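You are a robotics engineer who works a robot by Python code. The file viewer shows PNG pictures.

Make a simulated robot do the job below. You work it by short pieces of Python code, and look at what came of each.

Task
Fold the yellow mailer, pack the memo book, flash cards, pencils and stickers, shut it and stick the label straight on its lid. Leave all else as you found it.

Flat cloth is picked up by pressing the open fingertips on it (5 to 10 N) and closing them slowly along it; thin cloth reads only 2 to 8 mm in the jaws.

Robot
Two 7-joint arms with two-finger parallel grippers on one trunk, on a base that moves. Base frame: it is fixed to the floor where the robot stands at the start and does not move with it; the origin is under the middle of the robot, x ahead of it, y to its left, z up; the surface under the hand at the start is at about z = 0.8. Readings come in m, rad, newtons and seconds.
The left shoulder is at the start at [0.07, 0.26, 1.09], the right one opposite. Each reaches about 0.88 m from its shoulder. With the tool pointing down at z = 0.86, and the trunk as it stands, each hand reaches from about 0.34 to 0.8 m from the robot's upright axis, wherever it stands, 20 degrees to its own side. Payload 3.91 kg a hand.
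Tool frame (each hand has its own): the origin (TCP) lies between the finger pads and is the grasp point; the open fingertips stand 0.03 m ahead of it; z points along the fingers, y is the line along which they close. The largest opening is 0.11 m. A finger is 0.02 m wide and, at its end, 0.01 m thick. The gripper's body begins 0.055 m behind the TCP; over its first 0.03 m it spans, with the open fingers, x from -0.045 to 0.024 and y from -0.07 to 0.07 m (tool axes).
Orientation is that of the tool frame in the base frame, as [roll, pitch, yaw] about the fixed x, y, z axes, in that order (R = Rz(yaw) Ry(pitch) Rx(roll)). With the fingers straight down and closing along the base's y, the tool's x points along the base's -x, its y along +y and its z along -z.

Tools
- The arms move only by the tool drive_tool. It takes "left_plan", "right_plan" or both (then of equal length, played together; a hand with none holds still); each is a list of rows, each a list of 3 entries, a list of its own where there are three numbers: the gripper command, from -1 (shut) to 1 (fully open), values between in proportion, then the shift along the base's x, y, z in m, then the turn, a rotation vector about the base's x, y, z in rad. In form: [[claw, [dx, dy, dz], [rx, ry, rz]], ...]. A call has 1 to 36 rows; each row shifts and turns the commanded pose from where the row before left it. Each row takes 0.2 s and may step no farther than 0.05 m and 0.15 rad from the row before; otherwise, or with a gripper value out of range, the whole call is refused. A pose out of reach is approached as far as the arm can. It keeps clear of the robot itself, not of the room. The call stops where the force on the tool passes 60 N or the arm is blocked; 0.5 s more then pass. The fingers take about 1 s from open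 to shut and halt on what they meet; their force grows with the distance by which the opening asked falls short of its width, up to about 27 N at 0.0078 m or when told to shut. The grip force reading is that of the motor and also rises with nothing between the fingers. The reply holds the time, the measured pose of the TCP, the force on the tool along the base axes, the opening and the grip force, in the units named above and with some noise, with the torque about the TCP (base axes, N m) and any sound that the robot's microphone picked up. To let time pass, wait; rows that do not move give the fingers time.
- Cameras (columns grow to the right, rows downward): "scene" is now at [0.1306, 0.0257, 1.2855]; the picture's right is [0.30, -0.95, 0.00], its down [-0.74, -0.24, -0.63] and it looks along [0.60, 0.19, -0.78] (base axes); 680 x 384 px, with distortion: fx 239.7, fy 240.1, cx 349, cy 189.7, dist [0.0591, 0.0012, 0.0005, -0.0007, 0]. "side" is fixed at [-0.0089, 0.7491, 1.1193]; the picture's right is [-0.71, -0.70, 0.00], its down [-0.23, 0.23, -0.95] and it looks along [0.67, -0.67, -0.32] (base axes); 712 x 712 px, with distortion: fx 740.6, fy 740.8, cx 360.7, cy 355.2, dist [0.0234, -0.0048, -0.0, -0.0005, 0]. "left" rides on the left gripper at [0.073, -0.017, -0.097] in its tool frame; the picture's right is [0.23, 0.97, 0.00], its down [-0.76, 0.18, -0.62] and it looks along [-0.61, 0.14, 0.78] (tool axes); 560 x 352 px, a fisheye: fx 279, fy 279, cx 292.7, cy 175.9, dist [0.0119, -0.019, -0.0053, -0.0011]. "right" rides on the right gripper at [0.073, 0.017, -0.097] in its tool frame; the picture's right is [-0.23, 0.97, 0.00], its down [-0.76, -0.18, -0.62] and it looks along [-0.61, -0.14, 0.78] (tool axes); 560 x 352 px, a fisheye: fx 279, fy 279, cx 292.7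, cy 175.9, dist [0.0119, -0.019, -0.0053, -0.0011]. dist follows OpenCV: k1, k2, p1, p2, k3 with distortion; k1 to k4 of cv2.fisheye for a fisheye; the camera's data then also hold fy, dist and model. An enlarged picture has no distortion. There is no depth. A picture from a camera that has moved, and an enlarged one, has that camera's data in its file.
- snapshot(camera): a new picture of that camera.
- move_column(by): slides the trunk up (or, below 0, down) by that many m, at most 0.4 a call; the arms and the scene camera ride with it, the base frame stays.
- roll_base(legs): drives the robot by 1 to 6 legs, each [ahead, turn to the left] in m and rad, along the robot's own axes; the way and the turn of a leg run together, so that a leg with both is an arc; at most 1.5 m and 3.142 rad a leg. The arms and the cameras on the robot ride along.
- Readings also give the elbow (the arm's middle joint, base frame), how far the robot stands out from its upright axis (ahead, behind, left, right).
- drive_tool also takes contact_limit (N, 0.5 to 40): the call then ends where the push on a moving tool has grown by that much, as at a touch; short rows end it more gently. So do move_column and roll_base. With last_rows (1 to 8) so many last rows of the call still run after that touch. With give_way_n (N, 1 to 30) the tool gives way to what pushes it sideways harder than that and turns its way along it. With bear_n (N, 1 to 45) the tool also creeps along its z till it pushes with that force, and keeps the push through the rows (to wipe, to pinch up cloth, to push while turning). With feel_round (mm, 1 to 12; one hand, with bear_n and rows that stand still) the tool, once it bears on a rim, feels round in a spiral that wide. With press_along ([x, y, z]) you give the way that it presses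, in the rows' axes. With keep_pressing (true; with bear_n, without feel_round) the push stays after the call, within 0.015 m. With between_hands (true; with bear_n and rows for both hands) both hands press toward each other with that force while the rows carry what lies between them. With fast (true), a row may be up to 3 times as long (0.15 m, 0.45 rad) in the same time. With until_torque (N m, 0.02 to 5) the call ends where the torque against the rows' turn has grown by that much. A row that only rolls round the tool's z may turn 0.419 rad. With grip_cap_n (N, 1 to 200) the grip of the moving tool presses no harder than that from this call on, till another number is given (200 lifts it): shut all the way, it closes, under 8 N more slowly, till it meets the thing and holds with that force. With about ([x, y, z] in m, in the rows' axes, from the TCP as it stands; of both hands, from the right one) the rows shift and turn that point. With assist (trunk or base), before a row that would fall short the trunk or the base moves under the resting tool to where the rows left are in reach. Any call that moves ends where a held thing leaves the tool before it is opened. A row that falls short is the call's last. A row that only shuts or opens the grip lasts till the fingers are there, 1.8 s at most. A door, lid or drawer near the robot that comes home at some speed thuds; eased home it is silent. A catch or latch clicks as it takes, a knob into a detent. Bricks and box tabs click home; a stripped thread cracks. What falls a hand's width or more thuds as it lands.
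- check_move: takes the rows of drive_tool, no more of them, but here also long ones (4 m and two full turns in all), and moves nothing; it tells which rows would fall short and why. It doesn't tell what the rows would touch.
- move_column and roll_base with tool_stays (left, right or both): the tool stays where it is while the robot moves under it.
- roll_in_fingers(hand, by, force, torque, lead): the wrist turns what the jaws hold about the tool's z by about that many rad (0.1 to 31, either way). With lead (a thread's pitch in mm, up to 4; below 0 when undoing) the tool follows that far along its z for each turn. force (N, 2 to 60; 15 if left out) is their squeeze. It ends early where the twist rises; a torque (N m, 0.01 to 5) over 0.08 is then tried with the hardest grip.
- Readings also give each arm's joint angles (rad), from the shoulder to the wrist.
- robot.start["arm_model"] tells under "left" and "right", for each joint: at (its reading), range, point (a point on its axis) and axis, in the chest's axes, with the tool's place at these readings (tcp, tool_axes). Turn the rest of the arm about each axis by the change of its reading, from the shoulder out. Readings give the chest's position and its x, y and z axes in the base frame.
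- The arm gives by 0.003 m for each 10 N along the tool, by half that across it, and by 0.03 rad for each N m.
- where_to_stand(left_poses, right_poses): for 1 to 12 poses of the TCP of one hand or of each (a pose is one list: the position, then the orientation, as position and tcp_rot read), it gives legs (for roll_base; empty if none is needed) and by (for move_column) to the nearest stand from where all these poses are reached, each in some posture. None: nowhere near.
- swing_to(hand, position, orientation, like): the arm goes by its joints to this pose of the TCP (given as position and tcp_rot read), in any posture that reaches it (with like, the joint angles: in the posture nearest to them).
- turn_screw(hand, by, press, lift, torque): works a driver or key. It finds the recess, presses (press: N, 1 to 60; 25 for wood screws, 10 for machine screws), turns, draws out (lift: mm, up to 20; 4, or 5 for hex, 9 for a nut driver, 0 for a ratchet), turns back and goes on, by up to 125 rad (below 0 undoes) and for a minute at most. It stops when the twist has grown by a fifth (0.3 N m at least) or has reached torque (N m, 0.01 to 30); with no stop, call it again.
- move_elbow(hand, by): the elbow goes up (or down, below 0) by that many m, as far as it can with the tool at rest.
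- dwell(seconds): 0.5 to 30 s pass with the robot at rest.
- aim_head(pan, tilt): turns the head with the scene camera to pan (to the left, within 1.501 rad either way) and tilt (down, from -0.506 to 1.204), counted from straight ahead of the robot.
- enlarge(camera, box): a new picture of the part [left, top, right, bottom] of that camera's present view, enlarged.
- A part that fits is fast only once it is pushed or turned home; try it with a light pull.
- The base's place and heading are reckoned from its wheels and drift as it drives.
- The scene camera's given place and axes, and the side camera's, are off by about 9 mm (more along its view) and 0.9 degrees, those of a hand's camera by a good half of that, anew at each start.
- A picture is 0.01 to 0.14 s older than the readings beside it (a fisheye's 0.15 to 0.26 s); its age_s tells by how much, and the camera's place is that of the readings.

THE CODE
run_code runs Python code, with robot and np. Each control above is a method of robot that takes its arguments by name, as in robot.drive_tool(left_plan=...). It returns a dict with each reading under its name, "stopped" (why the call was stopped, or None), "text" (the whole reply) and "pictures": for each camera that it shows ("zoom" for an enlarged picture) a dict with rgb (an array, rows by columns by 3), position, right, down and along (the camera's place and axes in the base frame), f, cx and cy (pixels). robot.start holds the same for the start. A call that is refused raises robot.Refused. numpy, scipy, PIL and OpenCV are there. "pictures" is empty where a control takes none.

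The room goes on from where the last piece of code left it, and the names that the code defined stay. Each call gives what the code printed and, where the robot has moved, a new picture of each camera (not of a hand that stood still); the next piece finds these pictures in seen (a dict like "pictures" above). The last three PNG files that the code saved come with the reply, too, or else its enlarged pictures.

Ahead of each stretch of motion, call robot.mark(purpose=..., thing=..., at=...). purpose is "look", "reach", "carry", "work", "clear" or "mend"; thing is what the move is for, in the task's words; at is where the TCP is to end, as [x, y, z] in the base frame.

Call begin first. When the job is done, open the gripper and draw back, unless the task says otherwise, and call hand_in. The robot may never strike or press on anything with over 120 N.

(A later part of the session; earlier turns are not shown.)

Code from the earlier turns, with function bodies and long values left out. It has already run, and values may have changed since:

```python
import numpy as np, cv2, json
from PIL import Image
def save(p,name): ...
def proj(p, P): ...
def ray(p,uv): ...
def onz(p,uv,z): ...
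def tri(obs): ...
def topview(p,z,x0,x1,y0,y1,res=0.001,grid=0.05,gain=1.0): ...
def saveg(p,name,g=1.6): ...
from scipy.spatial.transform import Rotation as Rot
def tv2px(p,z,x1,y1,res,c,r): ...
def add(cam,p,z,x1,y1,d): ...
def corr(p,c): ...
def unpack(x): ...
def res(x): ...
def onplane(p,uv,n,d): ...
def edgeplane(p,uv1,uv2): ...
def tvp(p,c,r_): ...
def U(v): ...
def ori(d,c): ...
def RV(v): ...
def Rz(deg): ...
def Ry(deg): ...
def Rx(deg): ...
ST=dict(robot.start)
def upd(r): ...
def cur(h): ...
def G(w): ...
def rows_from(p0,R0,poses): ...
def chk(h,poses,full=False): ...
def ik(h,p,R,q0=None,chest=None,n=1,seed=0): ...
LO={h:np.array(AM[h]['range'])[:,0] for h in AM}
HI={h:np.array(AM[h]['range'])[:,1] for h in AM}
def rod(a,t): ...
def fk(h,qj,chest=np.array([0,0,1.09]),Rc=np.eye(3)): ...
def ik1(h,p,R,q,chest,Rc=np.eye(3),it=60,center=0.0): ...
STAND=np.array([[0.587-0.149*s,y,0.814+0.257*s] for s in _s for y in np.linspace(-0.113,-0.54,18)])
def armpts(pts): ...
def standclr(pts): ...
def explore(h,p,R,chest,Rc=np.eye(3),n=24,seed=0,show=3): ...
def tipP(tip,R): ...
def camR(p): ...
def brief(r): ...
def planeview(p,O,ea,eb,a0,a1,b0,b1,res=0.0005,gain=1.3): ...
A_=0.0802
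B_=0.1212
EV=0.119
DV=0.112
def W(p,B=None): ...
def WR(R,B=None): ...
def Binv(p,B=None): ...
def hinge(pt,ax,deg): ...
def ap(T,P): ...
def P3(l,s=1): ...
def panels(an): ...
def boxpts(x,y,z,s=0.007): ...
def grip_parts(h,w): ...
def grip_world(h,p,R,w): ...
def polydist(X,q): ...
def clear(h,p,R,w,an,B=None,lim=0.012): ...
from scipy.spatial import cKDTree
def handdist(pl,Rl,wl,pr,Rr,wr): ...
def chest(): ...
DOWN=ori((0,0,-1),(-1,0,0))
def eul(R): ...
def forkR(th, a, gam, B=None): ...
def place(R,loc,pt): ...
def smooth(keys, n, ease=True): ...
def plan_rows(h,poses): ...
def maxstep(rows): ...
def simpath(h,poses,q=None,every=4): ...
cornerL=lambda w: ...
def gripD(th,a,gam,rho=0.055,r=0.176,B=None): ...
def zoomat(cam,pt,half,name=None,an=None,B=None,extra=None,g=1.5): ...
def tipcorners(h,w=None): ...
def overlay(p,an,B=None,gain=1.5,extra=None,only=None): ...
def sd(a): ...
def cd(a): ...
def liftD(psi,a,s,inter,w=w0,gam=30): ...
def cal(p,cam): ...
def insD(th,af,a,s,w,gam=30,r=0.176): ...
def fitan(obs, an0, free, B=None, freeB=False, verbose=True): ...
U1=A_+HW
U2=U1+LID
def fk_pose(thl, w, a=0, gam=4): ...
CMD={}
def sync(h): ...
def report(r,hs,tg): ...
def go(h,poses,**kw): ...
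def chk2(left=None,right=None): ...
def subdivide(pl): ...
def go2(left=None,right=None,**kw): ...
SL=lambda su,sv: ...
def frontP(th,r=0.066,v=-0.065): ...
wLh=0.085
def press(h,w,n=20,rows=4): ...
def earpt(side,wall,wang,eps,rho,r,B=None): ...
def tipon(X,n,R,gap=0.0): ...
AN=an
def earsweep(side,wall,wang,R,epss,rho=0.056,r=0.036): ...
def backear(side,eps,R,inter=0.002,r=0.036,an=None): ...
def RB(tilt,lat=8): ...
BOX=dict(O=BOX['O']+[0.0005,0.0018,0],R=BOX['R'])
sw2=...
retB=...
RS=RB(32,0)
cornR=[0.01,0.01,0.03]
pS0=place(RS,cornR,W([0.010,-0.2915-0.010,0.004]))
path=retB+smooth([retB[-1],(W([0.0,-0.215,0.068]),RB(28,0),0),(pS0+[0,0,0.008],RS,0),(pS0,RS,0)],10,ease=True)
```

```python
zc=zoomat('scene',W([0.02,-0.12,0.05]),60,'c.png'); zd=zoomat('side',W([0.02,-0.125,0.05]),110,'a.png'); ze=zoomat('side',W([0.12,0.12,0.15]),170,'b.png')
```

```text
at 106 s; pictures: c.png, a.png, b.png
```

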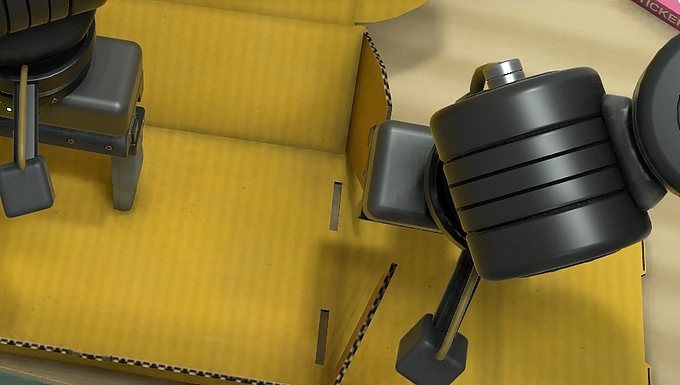

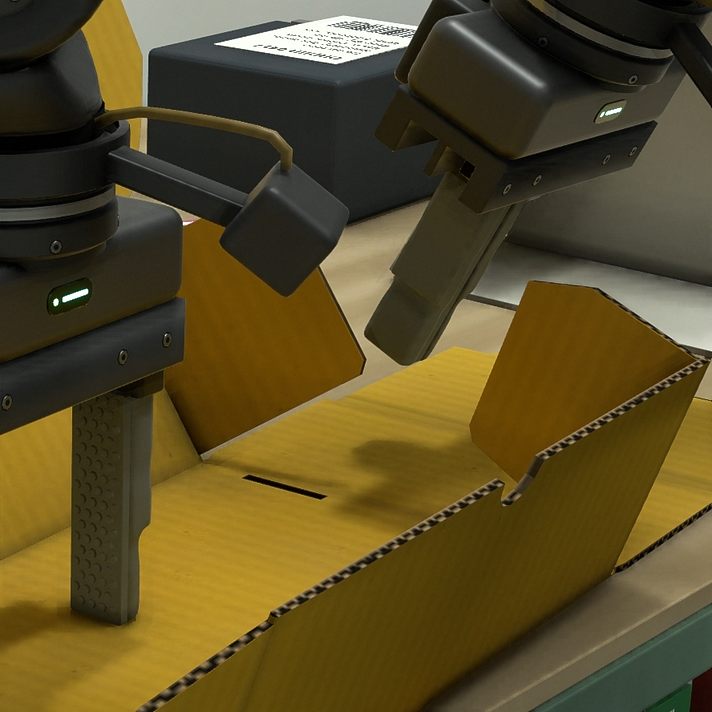

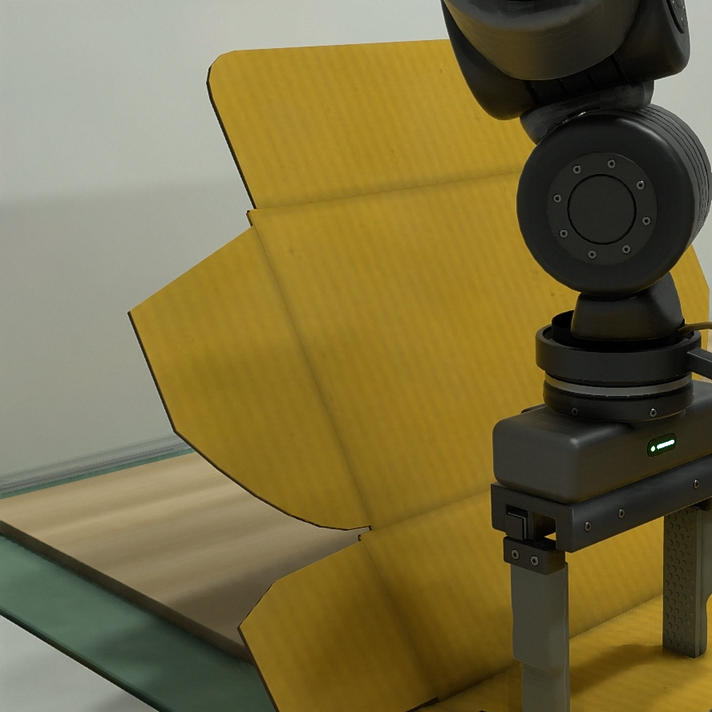

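```python
obs=[(ze,'B',(U1,EV),(361,535)),(ze,'lid',(U2,DV),(250,210)),(ze,'dL',(U1+.123,.186),(131,311)),(ze,'dL',(U1+.066,.186),(176,430)),(ze,'eBL',(A_+.066,.193),(241,625)),
(zc,'B',(U1,-EV),(362,27)),(zd,'eBR',(A_+.006,-.193),(364,358)),(zc,'eBR',(A_+.078,-.168),(383,72)),
(zd,'eFR',(-A_-.068,-.193),(527,282)),(zd,'eFR',(-A_-.079,-.168),(597,289)),(zd,'eFR',(-A_-.006,-.193),(470,424)),(zc,'eFR',(-A_-.068,-.193),(392,263)),(zd,'F',(-U1,EV),(270,613)),(zd,'F',(-U1,-EV),(702,358)),
(zd,'base',SL(1,-1),(285,487)),(zc,'base',SL(1,-1),(336,206)),(zc,'base',SL(-1,-1),(322,337)),(zd,'base',(A_,-B_),(201,459))]
an,Bn=fitan(obs,dict(AN,B=57,eBR=72),['F','eFR','B','eBR','lid','dL'],freeB=True)
Image.fromarray(overlay(zd,an,Bn)).save('a.png');Image.fromarray(overlay(zc,an,Bn)).save('c.png')
AN=an
Q,T=panels(AN); print(Q['eFR'].round(4)); print(Q['eBR'].round(4))
RA=WR(Rz(90)@DOWN); print(RA)
pA0=W([0.012,-0.134,0.104+0.03])
pr,Rr=cur('right')
path=smooth([(pr,Rr,0),(pr+BOX['R']@[-0.015,-0.005,0.04],WR(Rz(20)@Ry(-15)@DOWN),0.0),(W([0.014,-0.15,0.148]),WR(Rz(55)@Ry(-5)@DOWN),.05),(pA0,RA,.11)],16)
print([(i,c) for i,c in enumerate(clear('right',*k,AN,lim=0.012) for k in path) if c]); print([round(handdist(*cur('left'),wLh,*k),3) for k in path[::3]])
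print(chk2(right=path)); simpath('right',path,every=3);
```

```text
{'F': 73.1, 'eFR': 71.5, 'B': 56.1, 'eBR': 76.1, 'lid': 6.1, 'dL': -5.2} [-1.  -1.1  0.4] res [1.8 0.5 3.1 0.6 3.4 0.5 1.4 3.6 3.4 2.5 2.4 1.6 3.1 2.9 0.3 3.  1.9 1.4]
[[-0.0808 -0.119   0.0019]
 [-0.0172 -0.1412  0.0212]
 [-0.0139 -0.1428  0.0264]
 [-0.0319 -0.1428  0.0857]
 [-0.0587 -0.1345  0.0891]
 [-0.1037 -0.119   0.0775]]
[[ 0.0813 -0.119   0.0017]
 [ 0.0249 -0.1358  0.0395]
 [ 0.0231 -0.137   0.0456]
 [ 0.0565 -0.137   0.0954]
 [ 0.0842 -0.1307  0.0913]
 [ 0.1248 -0.119   0.0664]]
[[ 0.0858 -0.9963  0.    ]
 [-0.9963 -0.0858  0.    ]
 [ 0.      0.     -1.    ]]
[(15, {'f-:eBR': 10})]
[0.095, 0.096, 0.094, 0.094, 0.096, 0.088]
right hand would fall short: row 5, 6, 7, 8, 9, 11, 12, 13, 14 (row 5: the arm would meet the robot's body; short by 0.007 m and 0.087 rad; another posture of the arm reaches the last pose; with assist the robot looks for a place from which the rows are in reach)
2 e 0.000 [ 0.94  0.22 -1.24  1.57 -1.45 -0.89  2.41] elb [ 0.3  -0.2   1.12] wr [0.37 0.04 1.08] stand 0.10
5 e 0.000 [ 1.15  0.21 -1.43  1.56 -1.44 -0.57  2.26] elb [ 0.34 -0.19  1.19] wr [0.4  0.04 1.12] stand 0.13
8 e 0.000 [ 1.31  0.12 -1.56  1.44 -1.41 -0.3   1.91] elb [ 0.36 -0.16  1.24] wr [0.42 0.07 1.15] stand 0.17
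11 e 0.000 [ 1.4   0.04 -1.71  1.36 -1.35 -0.14  1.57] elb [ 0.37 -0.13  1.27] wr [0.43 0.09 1.15] stand 0.20
14 e 0.000 [ 1.44 -0.02 -1.82  1.32 -1.29 -0.06  1.33] elb [ 0.37 -0.11  1.28] wr [0.43 0.11 1.14] stand 0.21
15 e 0.000 [ 1.45 -0.03 -1.85  1.31 -1.27 -0.05  1.28] elb [ 0.37 -0.1   1.28] wr [0.43 0.11 1.14] stand 0.21
at 106 s; pictures: scene, side, a.png, c.png
```

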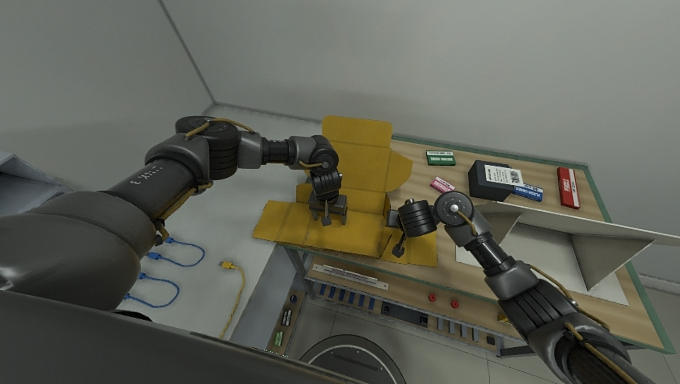

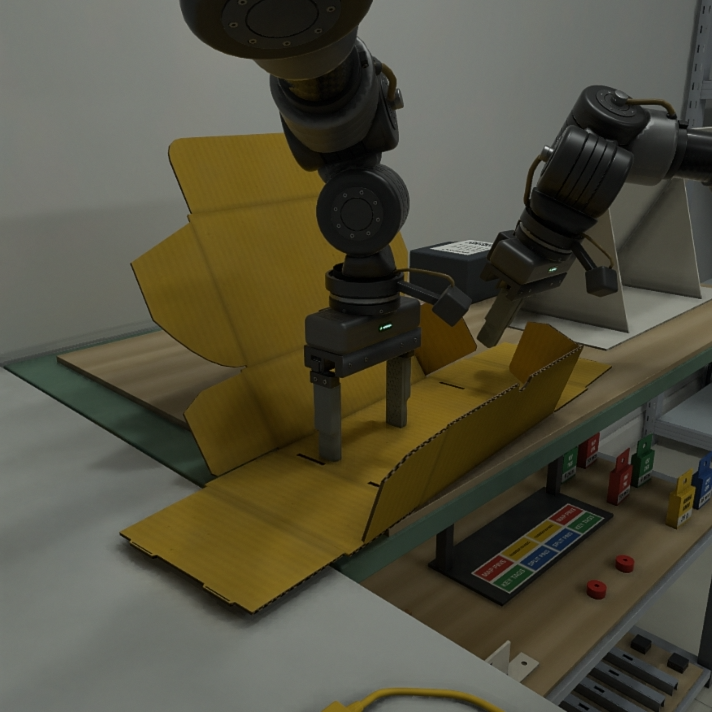

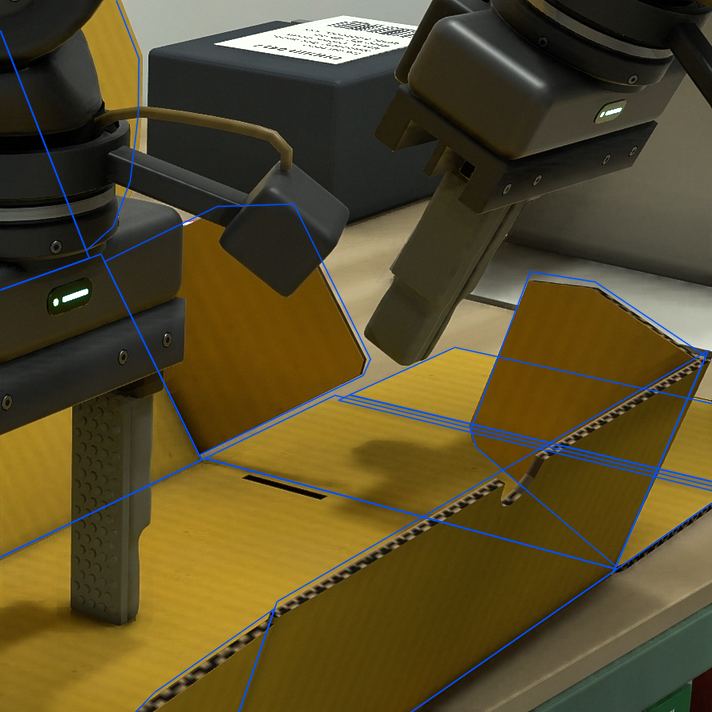

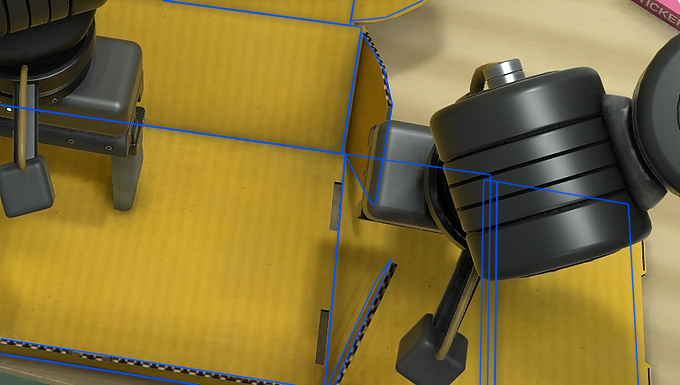

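```python
HZ=-0.0015
def hinge(pt,ax,deg):
    pt=np.array(pt,float)+[0,0,HZ]; T=np.eye(4); R=RV(U(ax)*np.radians(deg)); T[:3,:3]=R; T[:3,3]=pt-R@pt; return T
for latA in(8,12,16,20):
    RA=WR(Rx(latA)@Rz(90)@DOWN); pA0=tipP(W([0.018,-0.134,0.105]),RA)
    path=smooth([(pr,Rr,0),(pr+BOX['R']@[-0.015,-0.005,0.04],WR(Rx(latA*.7)@Ry(-17)@Rz(20)@DOWN),0.0),(pA0+BOX['R']@[0,-0.012,0.016],WR(Rx(latA)@Ry(-7)@Rz(55)@DOWN),.05),(pA0,RA,.11)],16)
    pA1=tipP(W([0.0,-0.115,0.074]),RA)
    print(latA,chk2(right=path+[(pA1,RA,.05)])); simpath('right',path+[(pA1,RA,.05)],every=4)
```

```text
8 every row is in reach
3 e 0.000 [ 1.01  0.23 -1.31  1.61 -1.45 -0.81  2.4 ] elb [ 0.32 -0.2   1.14] wr [0.37 0.04 1.09] stand 0.11
7 e 0.000 [ 1.23  0.19 -1.47  1.55 -1.4  -0.46  2.02] elb [ 0.35 -0.19  1.21] wr [0.41 0.05 1.14] stand 0.15
11 e 0.000 [ 1.35  0.13 -1.62  1.44 -1.3  -0.21  1.52] elb [ 0.36 -0.16  1.25] wr [0.43 0.07 1.15] stand 0.18
15 e 0.000 [ 1.39  0.08 -1.75  1.36 -1.22 -0.08  1.19] elb [ 0.37 -0.14  1.26] wr [0.44 0.08 1.13] stand 0.18
16 e 0.000 [ 1.34  0.04 -1.78  1.35 -1.18 -0.13  1.21] elb [ 0.36 -0.13  1.24] wr [0.42 0.1  1.1 ] stand 0.17
12 every row is in reach
3 e 0.000 [ 0.95  0.25 -1.22  1.62 -1.45 -0.83  2.34] elb [ 0.31 -0.21  1.13] wr [0.37 0.03 1.09] stand 0.11
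7 e 0.000 [ 1.17  0.23 -1.37  1.57 -1.4  -0.48  1.96] elb [ 0.34 -0.2   1.2 ] wr [0.41 0.04 1.14] stand 0.14
11 e 0.000 [ 1.3   0.18 -1.54  1.46 -1.29 -0.24  1.46] elb [ 0.36 -0.18  1.24] wr [0.43 0.06 1.14] stand 0.16
15 e 0.000 [ 1.34  0.14 -1.67  1.39 -1.21 -0.11  1.14] elb [ 0.36 -0.17  1.25] wr [0.44 0.06 1.13] stand 0.17
16 e 0.000 [ 1.29  0.1  -1.7   1.37 -1.17 -0.16  1.16] elb [ 0.36 -0.15  1.23] wr [0.43 0.08 1.1 ] stand 0.15
16 every row is in reach
3 e 0.000 [ 0.89  0.26 -1.13  1.63 -1.45 -0.86  2.27] elb [ 0.29 -0.21  1.11] wr [0.37 0.03 1.09] stand 0.10
7 e 0.000 [ 1.1   0.26 -1.28  1.59 -1.39 -0.51  1.89] elb [ 0.33 -0.21  1.18] wr [0.41 0.03 1.13] stand 0.13
11 e 0.000 [ 1.23  0.22 -1.45  1.48 -1.29 -0.26  1.4 ] elb [ 0.35 -0.2   1.22] wr [0.44 0.04 1.14] stand 0.15
15 e 0.000 [ 1.29  0.19 -1.58  1.41 -1.21 -0.14  1.08] elb [ 0.36 -0.18  1.23] wr [0.45 0.05 1.13] stand 0.15
16 e 0.000 [ 1.24  0.15 -1.62  1.4  -1.16 -0.19  1.1 ] elb [ 0.35 -0.17  1.21] wr [0.43 0.07 1.1 ] stand 0.14
20 every row is in reach
3 e 0.000 [ 0.83  0.26 -1.03  1.64 -1.45 -0.88  2.2 ] elb [ 0.28 -0.22  1.1 ] wr [0.37 0.02 1.09] stand 0.10
7 e 0.000 [ 1.04  0.29 -1.18  1.6  -1.39 -0.52  1.82] elb [ 0.32 -0.23  1.16] wr [0.41 0.02 1.13] stand 0.12
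11 e 0.000 [ 1.17  0.26 -1.35  1.49 -1.29 -0.28  1.34] elb [ 0.34 -0.21  1.2 ] wr [0.44 0.03 1.14] stand 0.13
15 e 0.000 [ 1.23  0.23 -1.49  1.42 -1.21 -0.15  1.02] elb [ 0.35 -0.2   1.21] wr [0.45 0.03 1.12] stand 0.14
16 e 0.000 [ 1.18  0.2  -1.53  1.41 -1.15 -0.21  1.03] elb [ 0.34 -0.19  1.19] wr [0.43 0.05 1.09] stand 0.12
at 106 s; pictures: scene, side
```

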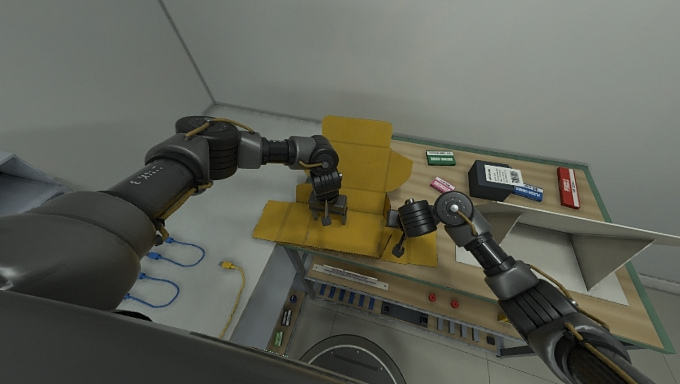

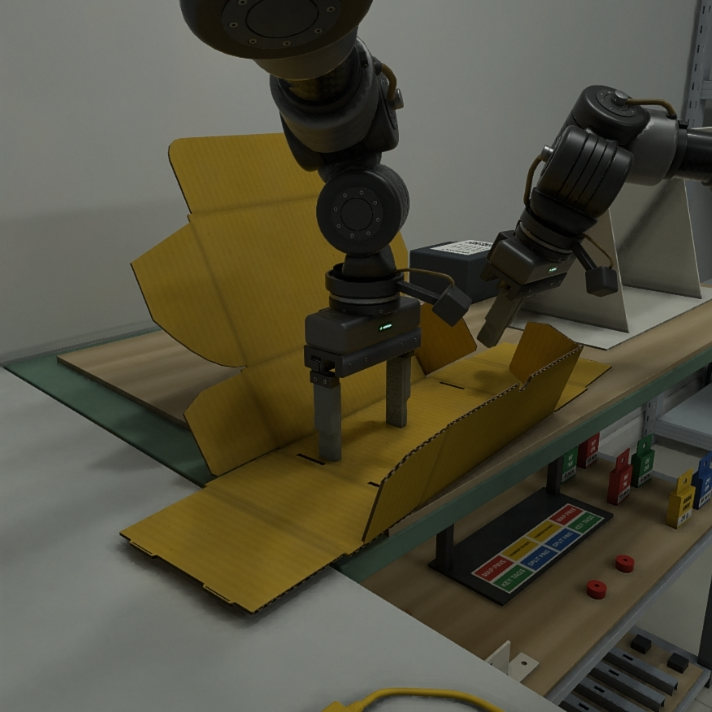

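```python
latA=9
def RAf(t=0): return WR(Ry(t)@Rx(latA)@Rz(90)@DOWN)
RA=RAf(2.5); print(np.round(np.array([[0,.06,.03],[0,-.06,.03]])@RA.T,4))
pA0=tipP(W([0.023,-0.1325,0.104]),RA)
path=smooth([(pr,Rr,0),(pr+BOX['R']@[-0.015,-0.005,0.04],WR(Rx(latA*.7)@Ry(-17)@Rz(20)@DOWN),0.0),(pA0+BOX['R']@[0,-0.012,0.016],WR(Rx(latA)@Ry(-7)@Rz(55)@DOWN),.05),(pA0,RA,.11)],16)
print([(i,c) for i,c in enumerate(clear('right',*k,AN,lim=0.010) for k in path) if c]); print(chk2(right=path))
robot.mark(purpose='reach',thing='yellow mailer right ears',at=[float(a) for a in pA0])
r=go('right',path+[path[-1]]*2)
za=zoomat('side',W([0.01,-0.13,0.07]),100,'a.png',AN,extra=tipcorners('right'));zb=zoomat('right',W([0.01,-0.13,0.08]),160,'b.png',AN,extra=tipcorners('right'))
```

```text
[[-0.0614 -0.0006 -0.027 ]
 [ 0.058   0.0097 -0.0322]]
[]
every row is in reach
stopped: None
right [0.4328 0.0644 0.9227] err mm [-14.3 -42.8 -22.1] rot err [  6.6  -6.8 -68.3] open 0.0131 gf 0.0
   left F [1.6, -0.2, 17.2] T [0.02, -0.01, 0.21] q [ 1.2   0.36 -1.77  1.36 -1.17 -0.26  2.6 ] elb [0.32 0.48 1.2 ] 18
   right F [-0.3, -0.4, -0.6] T [0.01, 0.01, -0.01] q [ 0.27 -0.14 -0.38  1.76 -0.08 -1.76  0.03] elb [ 0.12 -0.08  0.99]
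at 109 s; pictures: scene, right, side, a.png, b.png
```

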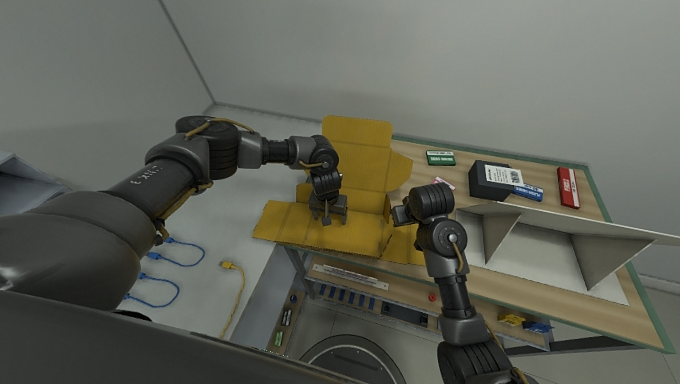

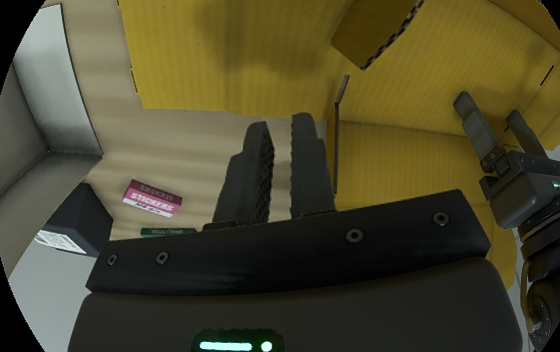

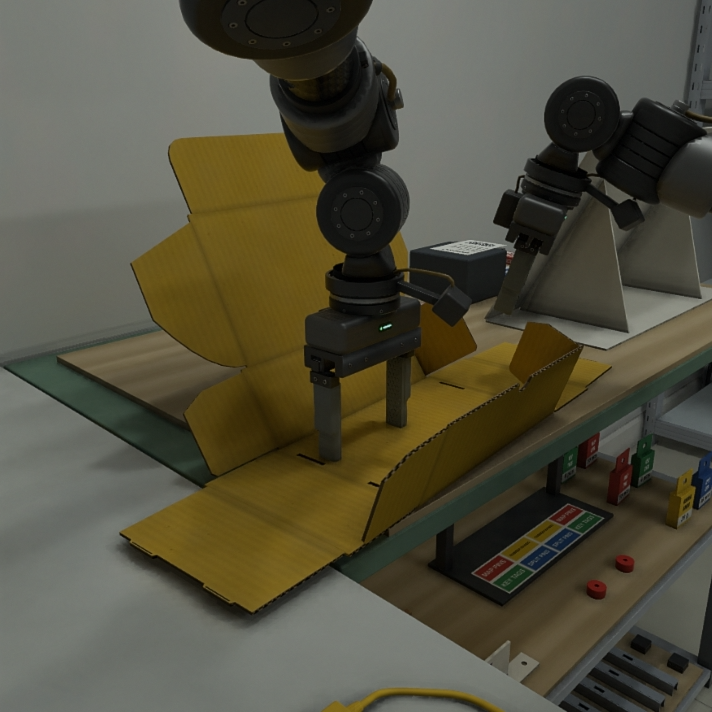

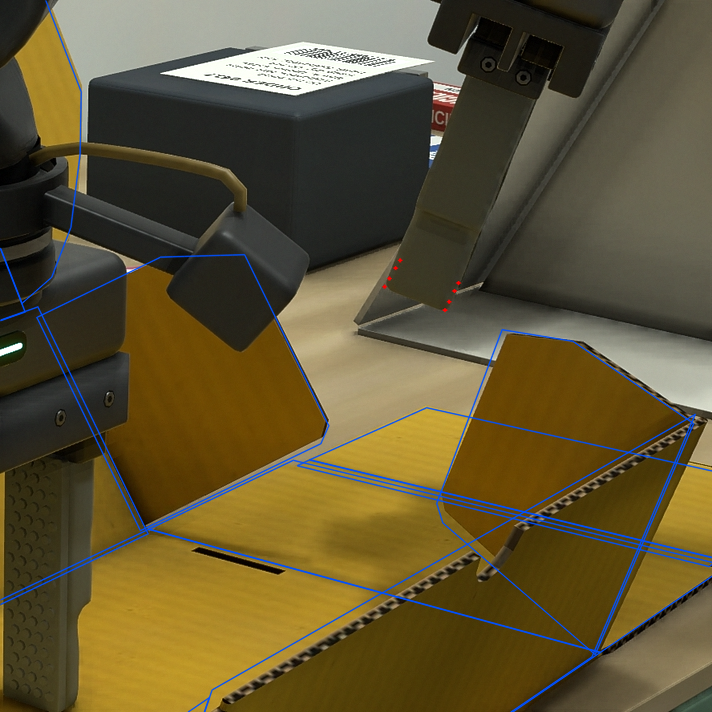

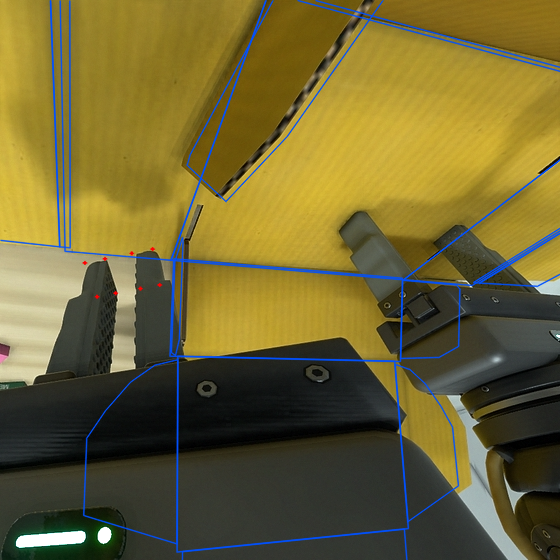

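```python
print(r['text'])
```

```text
clock: 108.9
left_position: [0.4315, 0.3001, 0.8424]
left_tcp_rot: [3.141, 0.002, -3.078]
left_ft_force: [1.6, -0.2, 17.2]
left_still pressing with: 18
left_ft_torque: [0.02, -0.01, 0.21]
left_opening: 0.0854
left_gripper_force: 0.0
left_joint angles: [1.204, 0.365, -1.773, 1.361, -1.169, -0.265, 2.599]
left_elbow: [0.3228, 0.4845, 1.2032]
right_position: [0.4328, 0.0644, 0.9227]
right_tcp_rot: [-3.141, 0.306, -2.676]
right_ft_force: [-0.3, -0.4, -0.6]
right_ft_torque: [0.01, 0.01, -0.01]
right_opening: 0.0131
right_gripper_force: 0.0
right_joint angles: [0.269, -0.143, -0.379, 1.756, -0.08, -1.756, 0.026]
right_elbow: [0.1217, -0.0801, 0.986]
right hand out of reach, approached as far as the arm can: row 6 (row 6: the arm would meet the robot's body; short by 0.014 m and 0.122 rad)
right joints allow a turn about the tool's z of: [3.84, 0.0]
trunk travel left (down, up): [-0.848, 0.092]
robot x, y, heading: [-0.0819, 0.1102, 0.011]
stands out: [0.593, 0.284, 0.442, 0.325]
chest position: [-0.0808, 0.1114, 1.3379]
chest axes: [[0.9999, 0.016, 0.0013], [-0.016, 0.9999, 0.0006], [-0.0013, -0.0007, 1.0]]
head pan, tilt: [0.25, 0.93]
at 109 s; pictures: none, as the robot has not moved
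```

```python
def report(r,hs,tg):
    print('stopped:',r['stopped'])
    for h in hs:
        p,R=cur(h); print(h,p.round(4),'err mm',((p-tg[h][0])*1000).round(1),'rot err',np.degrees(Rot.from_matrix(R@tg[h][1].T).as_rotvec()).round(1),'open',r[h+'_opening'],'gf',r[h+'_gripper_force'])
    for k in('left','right'): print('  ',k,'F',r.get(k+'_mean force',r[k+'_ft_force']),'T',r[k+'_ft_torque'],'q',np.round(r[k+'_joint angles'],2),'elb',np.round(r[k+'_elbow'],2),r.get(k+'_still pressing with',''))
    ex=[l for l in r['text'].split('\n') if not any(l.startswith(s) for s in('clock','left_','right_','left joints allow','right joints allow','trunk','robot x','stands','chest','head','stopped'))]
    if ex: print('NOTE',ex)
def go2(left=None,right=None,**kw):
    pl=subdivide({h:v for h,v in(('left',left),('right',right)) if v is not None}); args={}
    for h,v in pl.items():
        p0,R0=CMD.get(h) or cur(h); args[h+'_plan']=rows_from(p0,R0,[(p,R,G(w)) for p,R,w in v]); assert len(v)<=36,len(v)
    r=upd(robot.drive_tool(**args,**kw)); report(r,pl,{h:v[-1] for h,v in pl.items()})
    ok=r['stopped'] is None and 'bear_n' not in kw and 'give_way_n' not in kw and 'out of reach' not in r['text']; r['ok']=ok
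    for h,v in pl.items(): CMD[h]=(np.array(v[-1][0]),v[-1][1]) if ok else None
    return r
CMD['right']=None
def simswing(h,q1,an=None,w=None,n=11):
    ch,Rc=chest(); q0=np.array(ST[h+'_joint angles']); o='left' if h=='right' else 'right'; w=ST[h+'_opening'] if w is None else w
    for s in np.linspace(0,1,n):
        t,Rt,pts,_=fk(h,q0+(q1-q0)*s,ch,Rc); X=np.vstack(list(grip_world(h,t,Rt,w).values()))
        a=(t,Rt,w); b=cur(o)+(ST[o+'_opening'],)
        print('%.1f'%s,t.round(3),'elb',pts[3].round(2),'stand %.2f'%standclr(pts),'hand-stand %.2f'%cKDTree(STAND).query(X)[0].min(),'hands %.3f'%(handdist(*a,*b) if h=='left' else handdist(*b,*a)),clear(h,t,Rt,w,an,lim=0.012) if an else '')
ch,Rc=chest(); pA0u=pA0+[0,0,0.012]
e,qA,pts=ik1('right',pA0u,RA,[1.42,0.08,-1.8,1.36,-1.18,-0.05,1.2],ch,Rc); print(e,qA); simswing('right',qA,AN)
```

```text
2.000565774882103e-05 [ 1.4324  0.0754 -1.7809  1.3224 -1.196   0.021   1.1815]
0.0 [0.432 0.065 0.923] elb [ 0.12 -0.08  0.99] stand 0.16 hand-stand 0.10 hands 0.097 {}
0.1 [0.475 0.12  0.968] elb [ 0.16 -0.08  1.  ] stand 0.18 hand-stand 0.14 hands 0.065 {}
0.2 [0.496 0.178 1.009] elb [ 0.19 -0.09  1.02] stand 0.19 hand-stand 0.19 hands 0.016 {}
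0.3 [0.497 0.233 1.038] elb [ 0.23 -0.09  1.04] stand 0.18 hand-stand 0.24 hands 0.002 {}
0.4 [0.483 0.278 1.05 ] elb [ 0.26 -0.1   1.07] stand 0.17 hand-stand 0.25 hands 0.001 {}
0.5 [0.462 0.304 1.044] elb [ 0.29 -0.1   1.1 ] stand 0.15 hand-stand 0.25 hands 0.001 {}
0.6 [0.442 0.308 1.023] elb [ 0.31 -0.11  1.13] stand 0.14 hand-stand 0.25 hands 0.001 {}
0.7 [0.43  0.288 0.996] elb [ 0.33 -0.12  1.17] stand 0.14 hand-stand 0.23 hands 0.001 {}
0.8 [0.427 0.244 0.97 ] elb [ 0.35 -0.12  1.2 ] stand 0.15 hand-stand 0.21 hands 0.001 {}
0.9 [0.434 0.182 0.955] elb [ 0.36 -0.13  1.24] stand 0.18 hand-stand 0.15 hands 0.027 {}
1.0 [0.447 0.107 0.957] elb [ 0.37 -0.14  1.28] stand 0.20 hand-stand 0.09 hands 0.108 {}
at 109 s; pictures: none, as the robot has not moved
```

```python
def selfmotion(h,p,R,q,sign,steps=60,show=5,limits=False):
    ch,Rc=chest(); q=np.array(q,float); prev=None; lo,hi=LO[h].copy(),HI[h].copy()
    LO[h]=lo-0.6; HI[h]=hi+0.6
    try:
        for i in range(steps):
            t,Rt,pts,axs=fk(h,q,ch,Rc); J=np.vstack([np.cross(axs,t-pts).T,axs.T]); n=np.linalg.svd(J)[2][-1]
            if prev is None: n*=sign*np.sign(fk(h,q+0.01*n,ch,Rc)[2][3][2]-pts[3][2])
            elif n@prev<0: n=-n
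            prev=n; e,q,pts=ik1(h,p,R,q+0.1*n,ch,Rc)
            if i%show==0: print(i,q.round(2),'elb',pts[3].round(2),'stand %.2f'%standclr(pts),'LIMIT' if ((q<lo)|(q>hi)).any() else '')
    finally: LO[h]=lo; HI[h]=hi
pr,Rr=cur('right'); selfmotion('right',pr,Rr,ST['right_joint angles'],1,steps=55,show=4)
```

```text
0 [ 0.26 -0.16 -0.34  1.75 -0.16 -1.75  0.07] elb [ 0.12 -0.08  0.99] stand 0.16 
4 [ 0.26 -0.22 -0.21  1.74 -0.48 -1.76  0.25] elb [ 0.12 -0.06  0.99] stand 0.15 
8 [ 0.27 -0.28 -0.08  1.71 -0.8  -1.79  0.44] elb [ 0.12 -0.04  1.  ] stand 0.14 
12 [ 0.3  -0.36  0.07  1.67 -1.12 -1.83  0.61] elb [ 0.13 -0.01  1.01] stand 0.12 
16 [ 0.35 -0.44  0.23  1.62 -1.42 -1.89  0.77] elb [0.14 0.01 1.02] stand 0.11 LIMIT
20 [ 0.42 -0.54  0.44  1.55 -1.69 -2.    0.88] elb [0.15 0.04 1.05] stand 0.11 LIMIT
24 [ 0.51 -0.64  0.69  1.49 -1.92 -2.15  0.91] elb [0.16 0.07 1.07] stand 0.11 LIMIT
28 [ 0.6  -0.71  0.92  1.45 -2.07 -2.27  0.9 ] elb [0.18 0.08 1.1 ] stand 0.12 LIMIT
32 [ 0.6  -0.71  0.92  1.45 -2.07 -2.27  0.9 ] elb [0.18 0.08 1.1 ] stand 0.12 LIMIT
36 [ 0.6  -0.71  0.92  1.45 -2.07 -2.27  0.9 ] elb [0.18 0.08 1.1 ] stand 0.12 LIMIT
40 [ 0.6  -0.71  0.92  1.45 -2.07 -2.27  0.9 ] elb [0.18 0.08 1.1 ] stand 0.12 LIMIT
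44 [ 0.6  -0.71  0.92  1.45 -2.07 -2.27  0.9 ] elb [0.18 0.08 1.1 ] stand 0.12 LIMIT
48 [ 0.6  -0.71  0.92  1.45 -2.07 -2.27  0.9 ] elb [0.18 0.08 1.1 ] stand 0.12 LIMIT
52 [ 0.6  -0.71  0.92  1.45 -2.07 -2.27  0.9 ] elb [0.18 0.08 1.1 ] stand 0.12 LIMIT
at 109 s; pictures: none, as the robot has not moved
```

```python
ch,Rc=chest(); q0=np.array(ST['right_joint angles'])
for cam in(-90,90):
  for la in(9,18):
    for dz in(0,0.085):
        for tip in([0.023,-0.1325,0.104],[0,-0.115,0.076]):
            R=WR(Rx(la)@Rz(cam)@DOWN); p=tipP(W(tip),R); o=explore('right',p,R,ch+[0,0,dz],Rc,n=30)
            o=[a for a in o if a[1][0]<0.9 and a[1][4]>-1.0]
            print(cam,la,dz,tip,len(o),*( ['m %.2f'%o[0][0],o[0][1].round(2),o[0][2][3].round(2),'stand %.2f'%standclr(o[0][2])] if o else []))
```

```text
-90 9 0 [0.023, -0.1325, 0.104] 15 m 0.04 [ 0.45 -0.3  -0.3   1.5   0.05 -1.97  1.85] [ 0.17 -0.02  1.03] stand 0.18
-90 9 0 [0, -0.115, 0.076] 16 m 0.10 [ 0.37 -0.3  -0.34  1.51  0.01 -1.91  1.91] [ 0.15 -0.02  1.02] stand 0.20
-90 9 0.085 [0.023, -0.1325, 0.104] 12 m 0.13 [ 0.42 -0.28 -0.4   1.28  0.5  -1.73  1.48] [ 0.17 -0.03  1.11] stand 0.20
-90 9 0.085 [0, -0.115, 0.076] 12 m 0.12 [ 0.34 -0.28 -0.34  1.3   0.09 -1.66  1.83] [ 0.14 -0.03  1.09] stand 0.20
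-90 18 0 [0.023, -0.1325, 0.104] 13 m 0.06 [ 0.42 -0.33 -0.2   1.53  0.25 -1.95  1.59] [ 0.16 -0.02  1.03] stand 0.16
-90 18 0 [0, -0.115, 0.076] 12 m 0.11 [ 0.37 -0.29 -0.38  1.52  0.56 -1.9   1.42] [ 0.15 -0.03  1.01] stand 0.17
-90 18 0.085 [0.023, -0.1325, 0.104] 11 m 0.06 [ 0.39 -0.34 -0.2   1.3   0.54 -1.71  1.28] [ 0.15 -0.01  1.11] stand 0.17
-90 18 0.085 [0, -0.115, 0.076] 10 m 0.05 [ 0.32 -0.35  0.02  1.29 -0.53 -1.63  2.12] [ 0.13 -0.01  1.1 ] stand 0.15
90 9 0 [0.023, -0.1325, 0.104] 7 m 0.04 [ 0.45 -0.29 -0.32  1.5   0.11 -1.97 -1.32] [ 0.18 -0.03  1.03] stand 0.18
90 9 0 [0, -0.115, 0.076] 7 m 0.09 [ 0.4  -0.25 -0.48  1.5   0.35 -1.92 -1.43] [ 0.16 -0.04  1.02] stand 0.21
90 9 0.085 [0.023, -0.1325, 0.104] 6 m 0.13 [ 0.42 -0.28 -0.39  1.28  0.46 -1.73 -1.62] [ 0.16 -0.03  1.11] stand 0.20
90 9 0.085 [0, -0.115, 0.076] 7 m 0.12 [ 0.35 -0.29 -0.23  1.28 -0.33 -1.66 -0.99] [ 0.14 -0.03  1.09] stand 0.18
90 18 0 [0.023, -0.1325, 0.104] 6 m 0.03 [ 0.41 -0.37 -0.12  1.53  0.06 -1.95 -1.44] [ 0.16 -0.01  1.03] stand 0.16
90 18 0 [0, -0.115, 0.076] 6 m 0.08 [ 0.35 -0.32 -0.29  1.53  0.36 -1.89 -1.59] [ 0.14 -0.02  1.01] stand 0.17
90 18 0.085 [0.023, -0.1325, 0.104] 6 m 0.05 [ 0.37 -0.35 -0.1   1.34  0.17 -1.71 -1.59] [ 0.15 -0.01  1.1 ] stand 0.16
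90 18 0.085 [0, -0.115, 0.076] 6 m 0.05 [ 0.31 -0.36  0.01  1.3  -0.45 -1.63 -1.08] [ 0.13 -0.01  1.1 ] stand 0.15
at 109 s; pictures: none, as the robot has not moved
```

```python
latA=7
def RAf(t=0): return WR(Ry(t)@Rx(latA)@Rz(-90)@DOWN)
RA=RAf(2.5); pA0=tipP(W([0.023,-0.1325,0.104]),RA)
robot.mark(purpose='reach',thing='yellow mailer right ears',at=[float(a) for a in pA0])
r=upd(robot.move_column(by=0.07,tool_stays='both')); brief(r); print(r.get('left_still pressing with')); sync('right')
pr,Rr=cur('right')
path=smooth([(pr,Rr,0.013),(pr+BOX['R']@[0.0,0.008,0.022],WR(Rx(6)@Ry(-12)@Rz(-10)@DOWN),0.02),(pA0+BOX['R']@[-0.003,-0.014,0.012],WR(Rx(latA)@Ry(-4)@Rz(-55)@DOWN),.06),(pA0,RA,.11)],17)
print([(i,c) for i,c in enumerate(clear('right',*k,AN,lim=0.010) for k in path) if c]); print([round(handdist(*cur('left'),wLh,*k),3) for k in path[::3]])
t=chk2(right=path); print(t); simpath('right',path,every=4);
```

```text
stopped: None
left [0.4314 0.3001 0.8423] rot [ 3.141  0.002 -3.078] F [1.3, -0.9, 19.0] T [0.01, 0.0, 0.17] open 0.0854 gf 0.0
    q [1.098, 0.295, -1.826, 1.14, -1.025, -0.251, 2.452] elbow [0.3121, 0.4614, 1.2307]
right [0.4328 0.0641 0.9226] rot [-3.141  0.306 -2.676] F [-0.4, 0.0, 0.6] T [-0.03, 0.02, -0.04] open 0.0131 gf 0.0
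    q [0.227, -0.108, -0.415, 1.599, -0.003, -1.548, -0.016] elbow [0.1077, -0.0929, 1.0477]
t 110.6 base [-0.0819, 0.1102, 0.011] chest [-0.083, 0.1106, 1.4063]
18
[]
[0.1, 0.108, 0.103, 0.086, 0.056, 0.05]
right hand would fall short: row 14, 15, 16, 17 (row 14: the arm would meet the robot's body; short by 0.004 m and 0.122 rad; the last pose is in reach with the trunk moved by -0.05 m; with assist the robot looks for a place from which the rows are in reach)
3 e 0.000 [ 0.27 -0.12 -0.46  1.6   0.16 -1.63  0.21] elb [ 0.12 -0.09  1.05] wr [0.39 0.05 1.12] stand 0.17
7 e 0.000 [ 0.35 -0.15 -0.52  1.52  0.41 -1.74  0.6 ] elb [ 0.14 -0.07  1.07] wr [0.41 0.06 1.14] stand 0.18
11 e 0.000 [ 0.45 -0.21 -0.54  1.37  0.64 -1.81  0.99] elb [ 0.17 -0.05  1.09] wr [0.44 0.07 1.14] stand 0.20
15 e 0.000 [ 0.5  -0.26 -0.53  1.22  0.78 -1.82  1.27] elb [ 0.19 -0.03  1.1 ] wr [0.46 0.08 1.14] stand 0.20
16 e 0.000 [ 0.51 -0.27 -0.52  1.2   0.79 -1.82  1.31] elb [ 0.19 -0.03  1.1 ] wr [0.46 0.09 1.13] stand 0.21
at 111 s; pictures: scene, side
```

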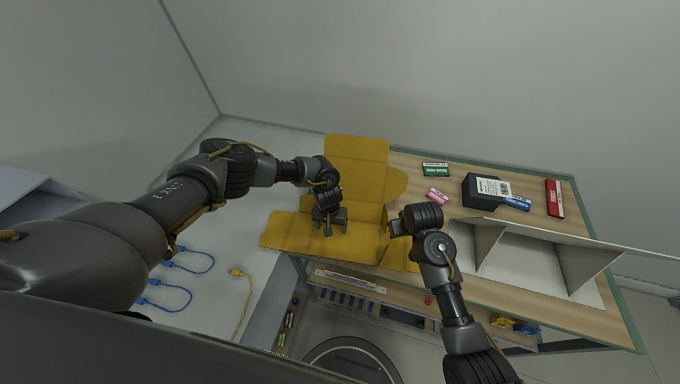

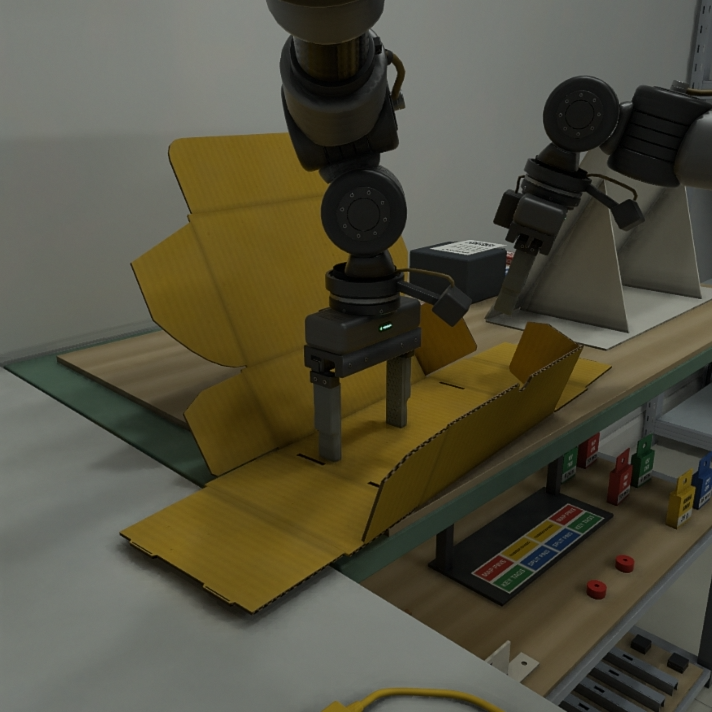

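```python
def pathA_(latA,dv=0,du=0,dh=0,t=2.5,yaw=-90):
    RA=WR(Ry(t)@Rx(latA)@Rz(yaw)@DOWN); pA0=tipP(W([0.023+du,-0.1325+dv,0.104+dh]),RA)
    return smooth([(pr,Rr,0.013),(pr+BOX['R']@[0.0,0.008+dv/2,0.022],WR(Rx(latA*.7)@Ry(-12)@Rz(-10)@DOWN),0.02),(pA0+BOX['R']@[-0.003,-0.014,0.012],WR(Rx(latA)@Ry(-4)@Rz(-55)@DOWN),.06),(pA0,RA,.11)],17)
for kw in[dict(latA=7,dv=-0.04),dict(latA=12),dict(latA=17),dict(latA=22),dict(latA=7,t=-5),dict(latA=12,yaw=-82),dict(latA=0)]:
    print(kw,chk2(right=pathA_(**kw))[:150])
```

```text
{'latA': 7, 'dv': -0.04} every row is in reach
{'latA': 12} right hand would fall short: row 5, 6, 7, 8, 9, 10, 11, 12, 13, 14, 15, 16, 17 (row 5: the arm would meet the robot's body; short by 0.004 m and 0.122
{'latA': 17} right hand would fall short: row 3, 4, 5, 6, 7, 8, 9, 10, 11, 12, 13, 14, 15, 16, 17 (row 3: the arm would meet the robot's body; short by 0.003 m and
{'latA': 22} right hand would fall short: row 3, 4, 5, 6, 7, 8, 9, 10, 11, 12, 13, 14, 15, 16, 17 (row 3: the arm would meet the robot's body; short by 0.005 m and
{'latA': 7, 't': -5} right hand would fall short: row 14, 15, 16, 17 (row 14: the arm would meet the robot's body; short by 0.004 m and 0.105 rad; the last pose is in reac
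{'latA': 12, 'yaw': -82} right hand would fall short: row 5, 6, 7, 8, 9, 10, 11, 12, 16 (row 5: the arm would meet the robot's body; short by 0.004 m and 0.105 rad; another po
{'latA': 0} right hand would fall short: row 15, 16, 17 (row 15: the arm would meet the robot's body; short by 0.003 m and 0.087 rad; the last pose is in reach wi
at 111 s; pictures: scene, side
```

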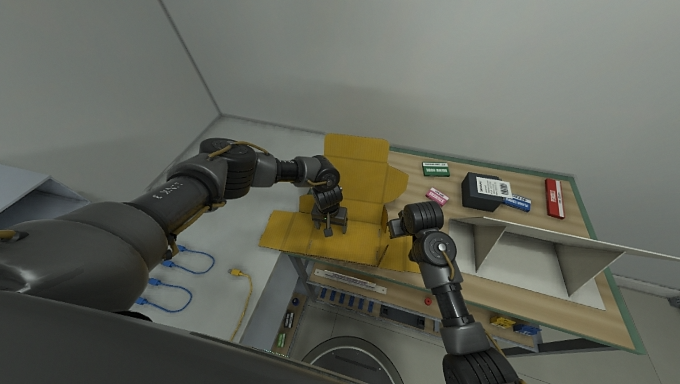

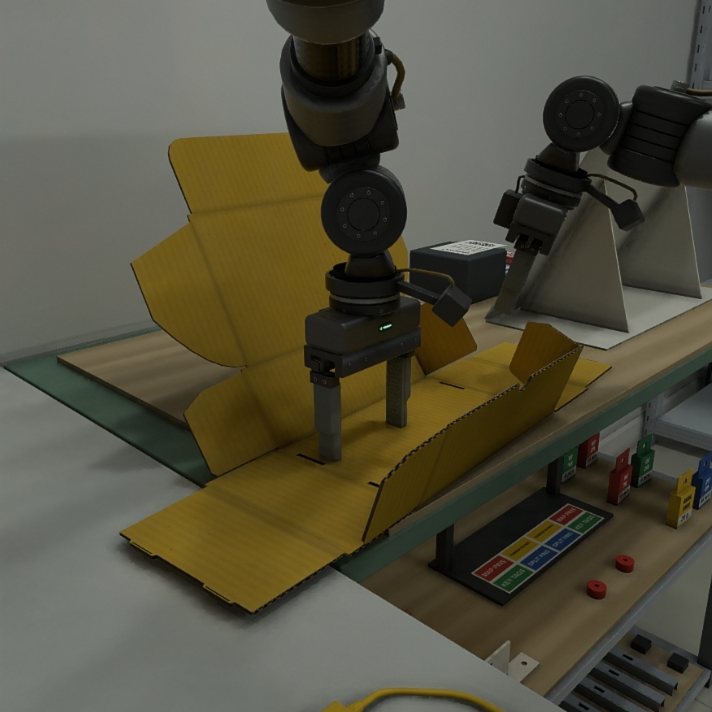

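```python
RD=WR(Ry(-17)@Rz(8)@DOWN)
def dragB(Bang,dh=0.0,du=0.0):
    _,T=panels(dict(B=Bang,eBR=76)); X=ap(T['eBR'],[A_+0.0785,-(EV+0.040),HZ])+[du,0,dh]
    return place(RD,[0.01,0,0.03],W(X)),RD,0.0
keys=smooth([(pr,Rr,0.0),(dragB(56,0.022,-0.012)[0],RD,0.0),dragB(56,0.008,0.003),dragB(56,-0.001,0.001)],8)+[dragB(b,-0.002) for b in(56,60,65,70,75,79,82,83)]
keys+=[dragB(81,0.003),dragB(79,0.012)]
print([(i,c) for i,c in enumerate(clear('right',*k,AN,lim=0.008) for k in keys[:8]) if c],clear('right',*keys[-3],dict(AN,B=83),lim=0.015)); print(round(handdist(*cur('left'),wLh,*keys[-3]),3))
t=chk2(right=keys); print(t); simpath('right',keys,every=4)
if t.startswith('every'):
    robot.mark(purpose='mend',thing='yellow mailer back wall',at=[float(a) for a in keys[-1][0]])
    r=go('right',keys)
    za=zoomat('side',W([0.04,0.0,0.1]),230,'a.png',dict(AN,B=75),extra=tipcorners('right'));zb=zoomat('right',W([0.02,-0.13,0.06]),160,'b.png',dict(AN,B=75),extra=tipcorners('right'))
```

```text
[(7, {'f+:eBR': 2, 'f-:eBR': 2})] {'f+:eBR': 2, 'f-:eBR': 2, 'body:lid': 13, 'body:dR': 6}
0.048
every row is in reach
3 e 0.000 [ 0.42 -0.15 -0.58  1.41  0.11 -1.56  0.19] elb [ 0.16 -0.07  1.08] wr [0.42 0.1  1.13] stand 0.19
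7 e 0.000 [ 0.54 -0.21 -0.57  1.12  0.13 -1.42  0.27] elb [ 0.2  -0.05  1.1 ] wr [0.46 0.12 1.11] stand 0.19
11 e 0.000 [ 0.48 -0.17 -0.62  1.23  0.13 -1.47  0.3 ] elb [ 0.18 -0.06  1.09] wr [0.44 0.12 1.11] stand 0.19
15 e 0.000 [ 0.44 -0.15 -0.65  1.3   0.14 -1.49  0.32] elb [ 0.17 -0.07  1.08] wr [0.42 0.11 1.1 ] stand 0.20
17 e 0.000 [ 0.46 -0.15 -0.64  1.32  0.13 -1.53  0.32] elb [ 0.18 -0.07  1.08] wr [0.42 0.12 1.12] stand 0.20
stopped: None
right [0.4778 0.1185 0.9376] err mm [-1.9 -1.4 -0.1] rot err [ 0.3  0.3 -0. ] open 0.0 gf 21.3
   left F [0.8, -1.4, 18.1] T [0.04, -0.01, 0.15] q [ 1.1   0.3  -1.83  1.14 -1.02 -0.25  2.45] elb [0.31 0.46 1.23] 18
   right F [-0.5, -1.1, 0.3] T [0.02, 0.0, -0.01] q [ 0.45 -0.15 -0.65  1.34  0.18 -1.54  0.28] elb [ 0.18 -0.07  1.08]
at 115 s; pictures: scene, right, side, a.png, b.png
```

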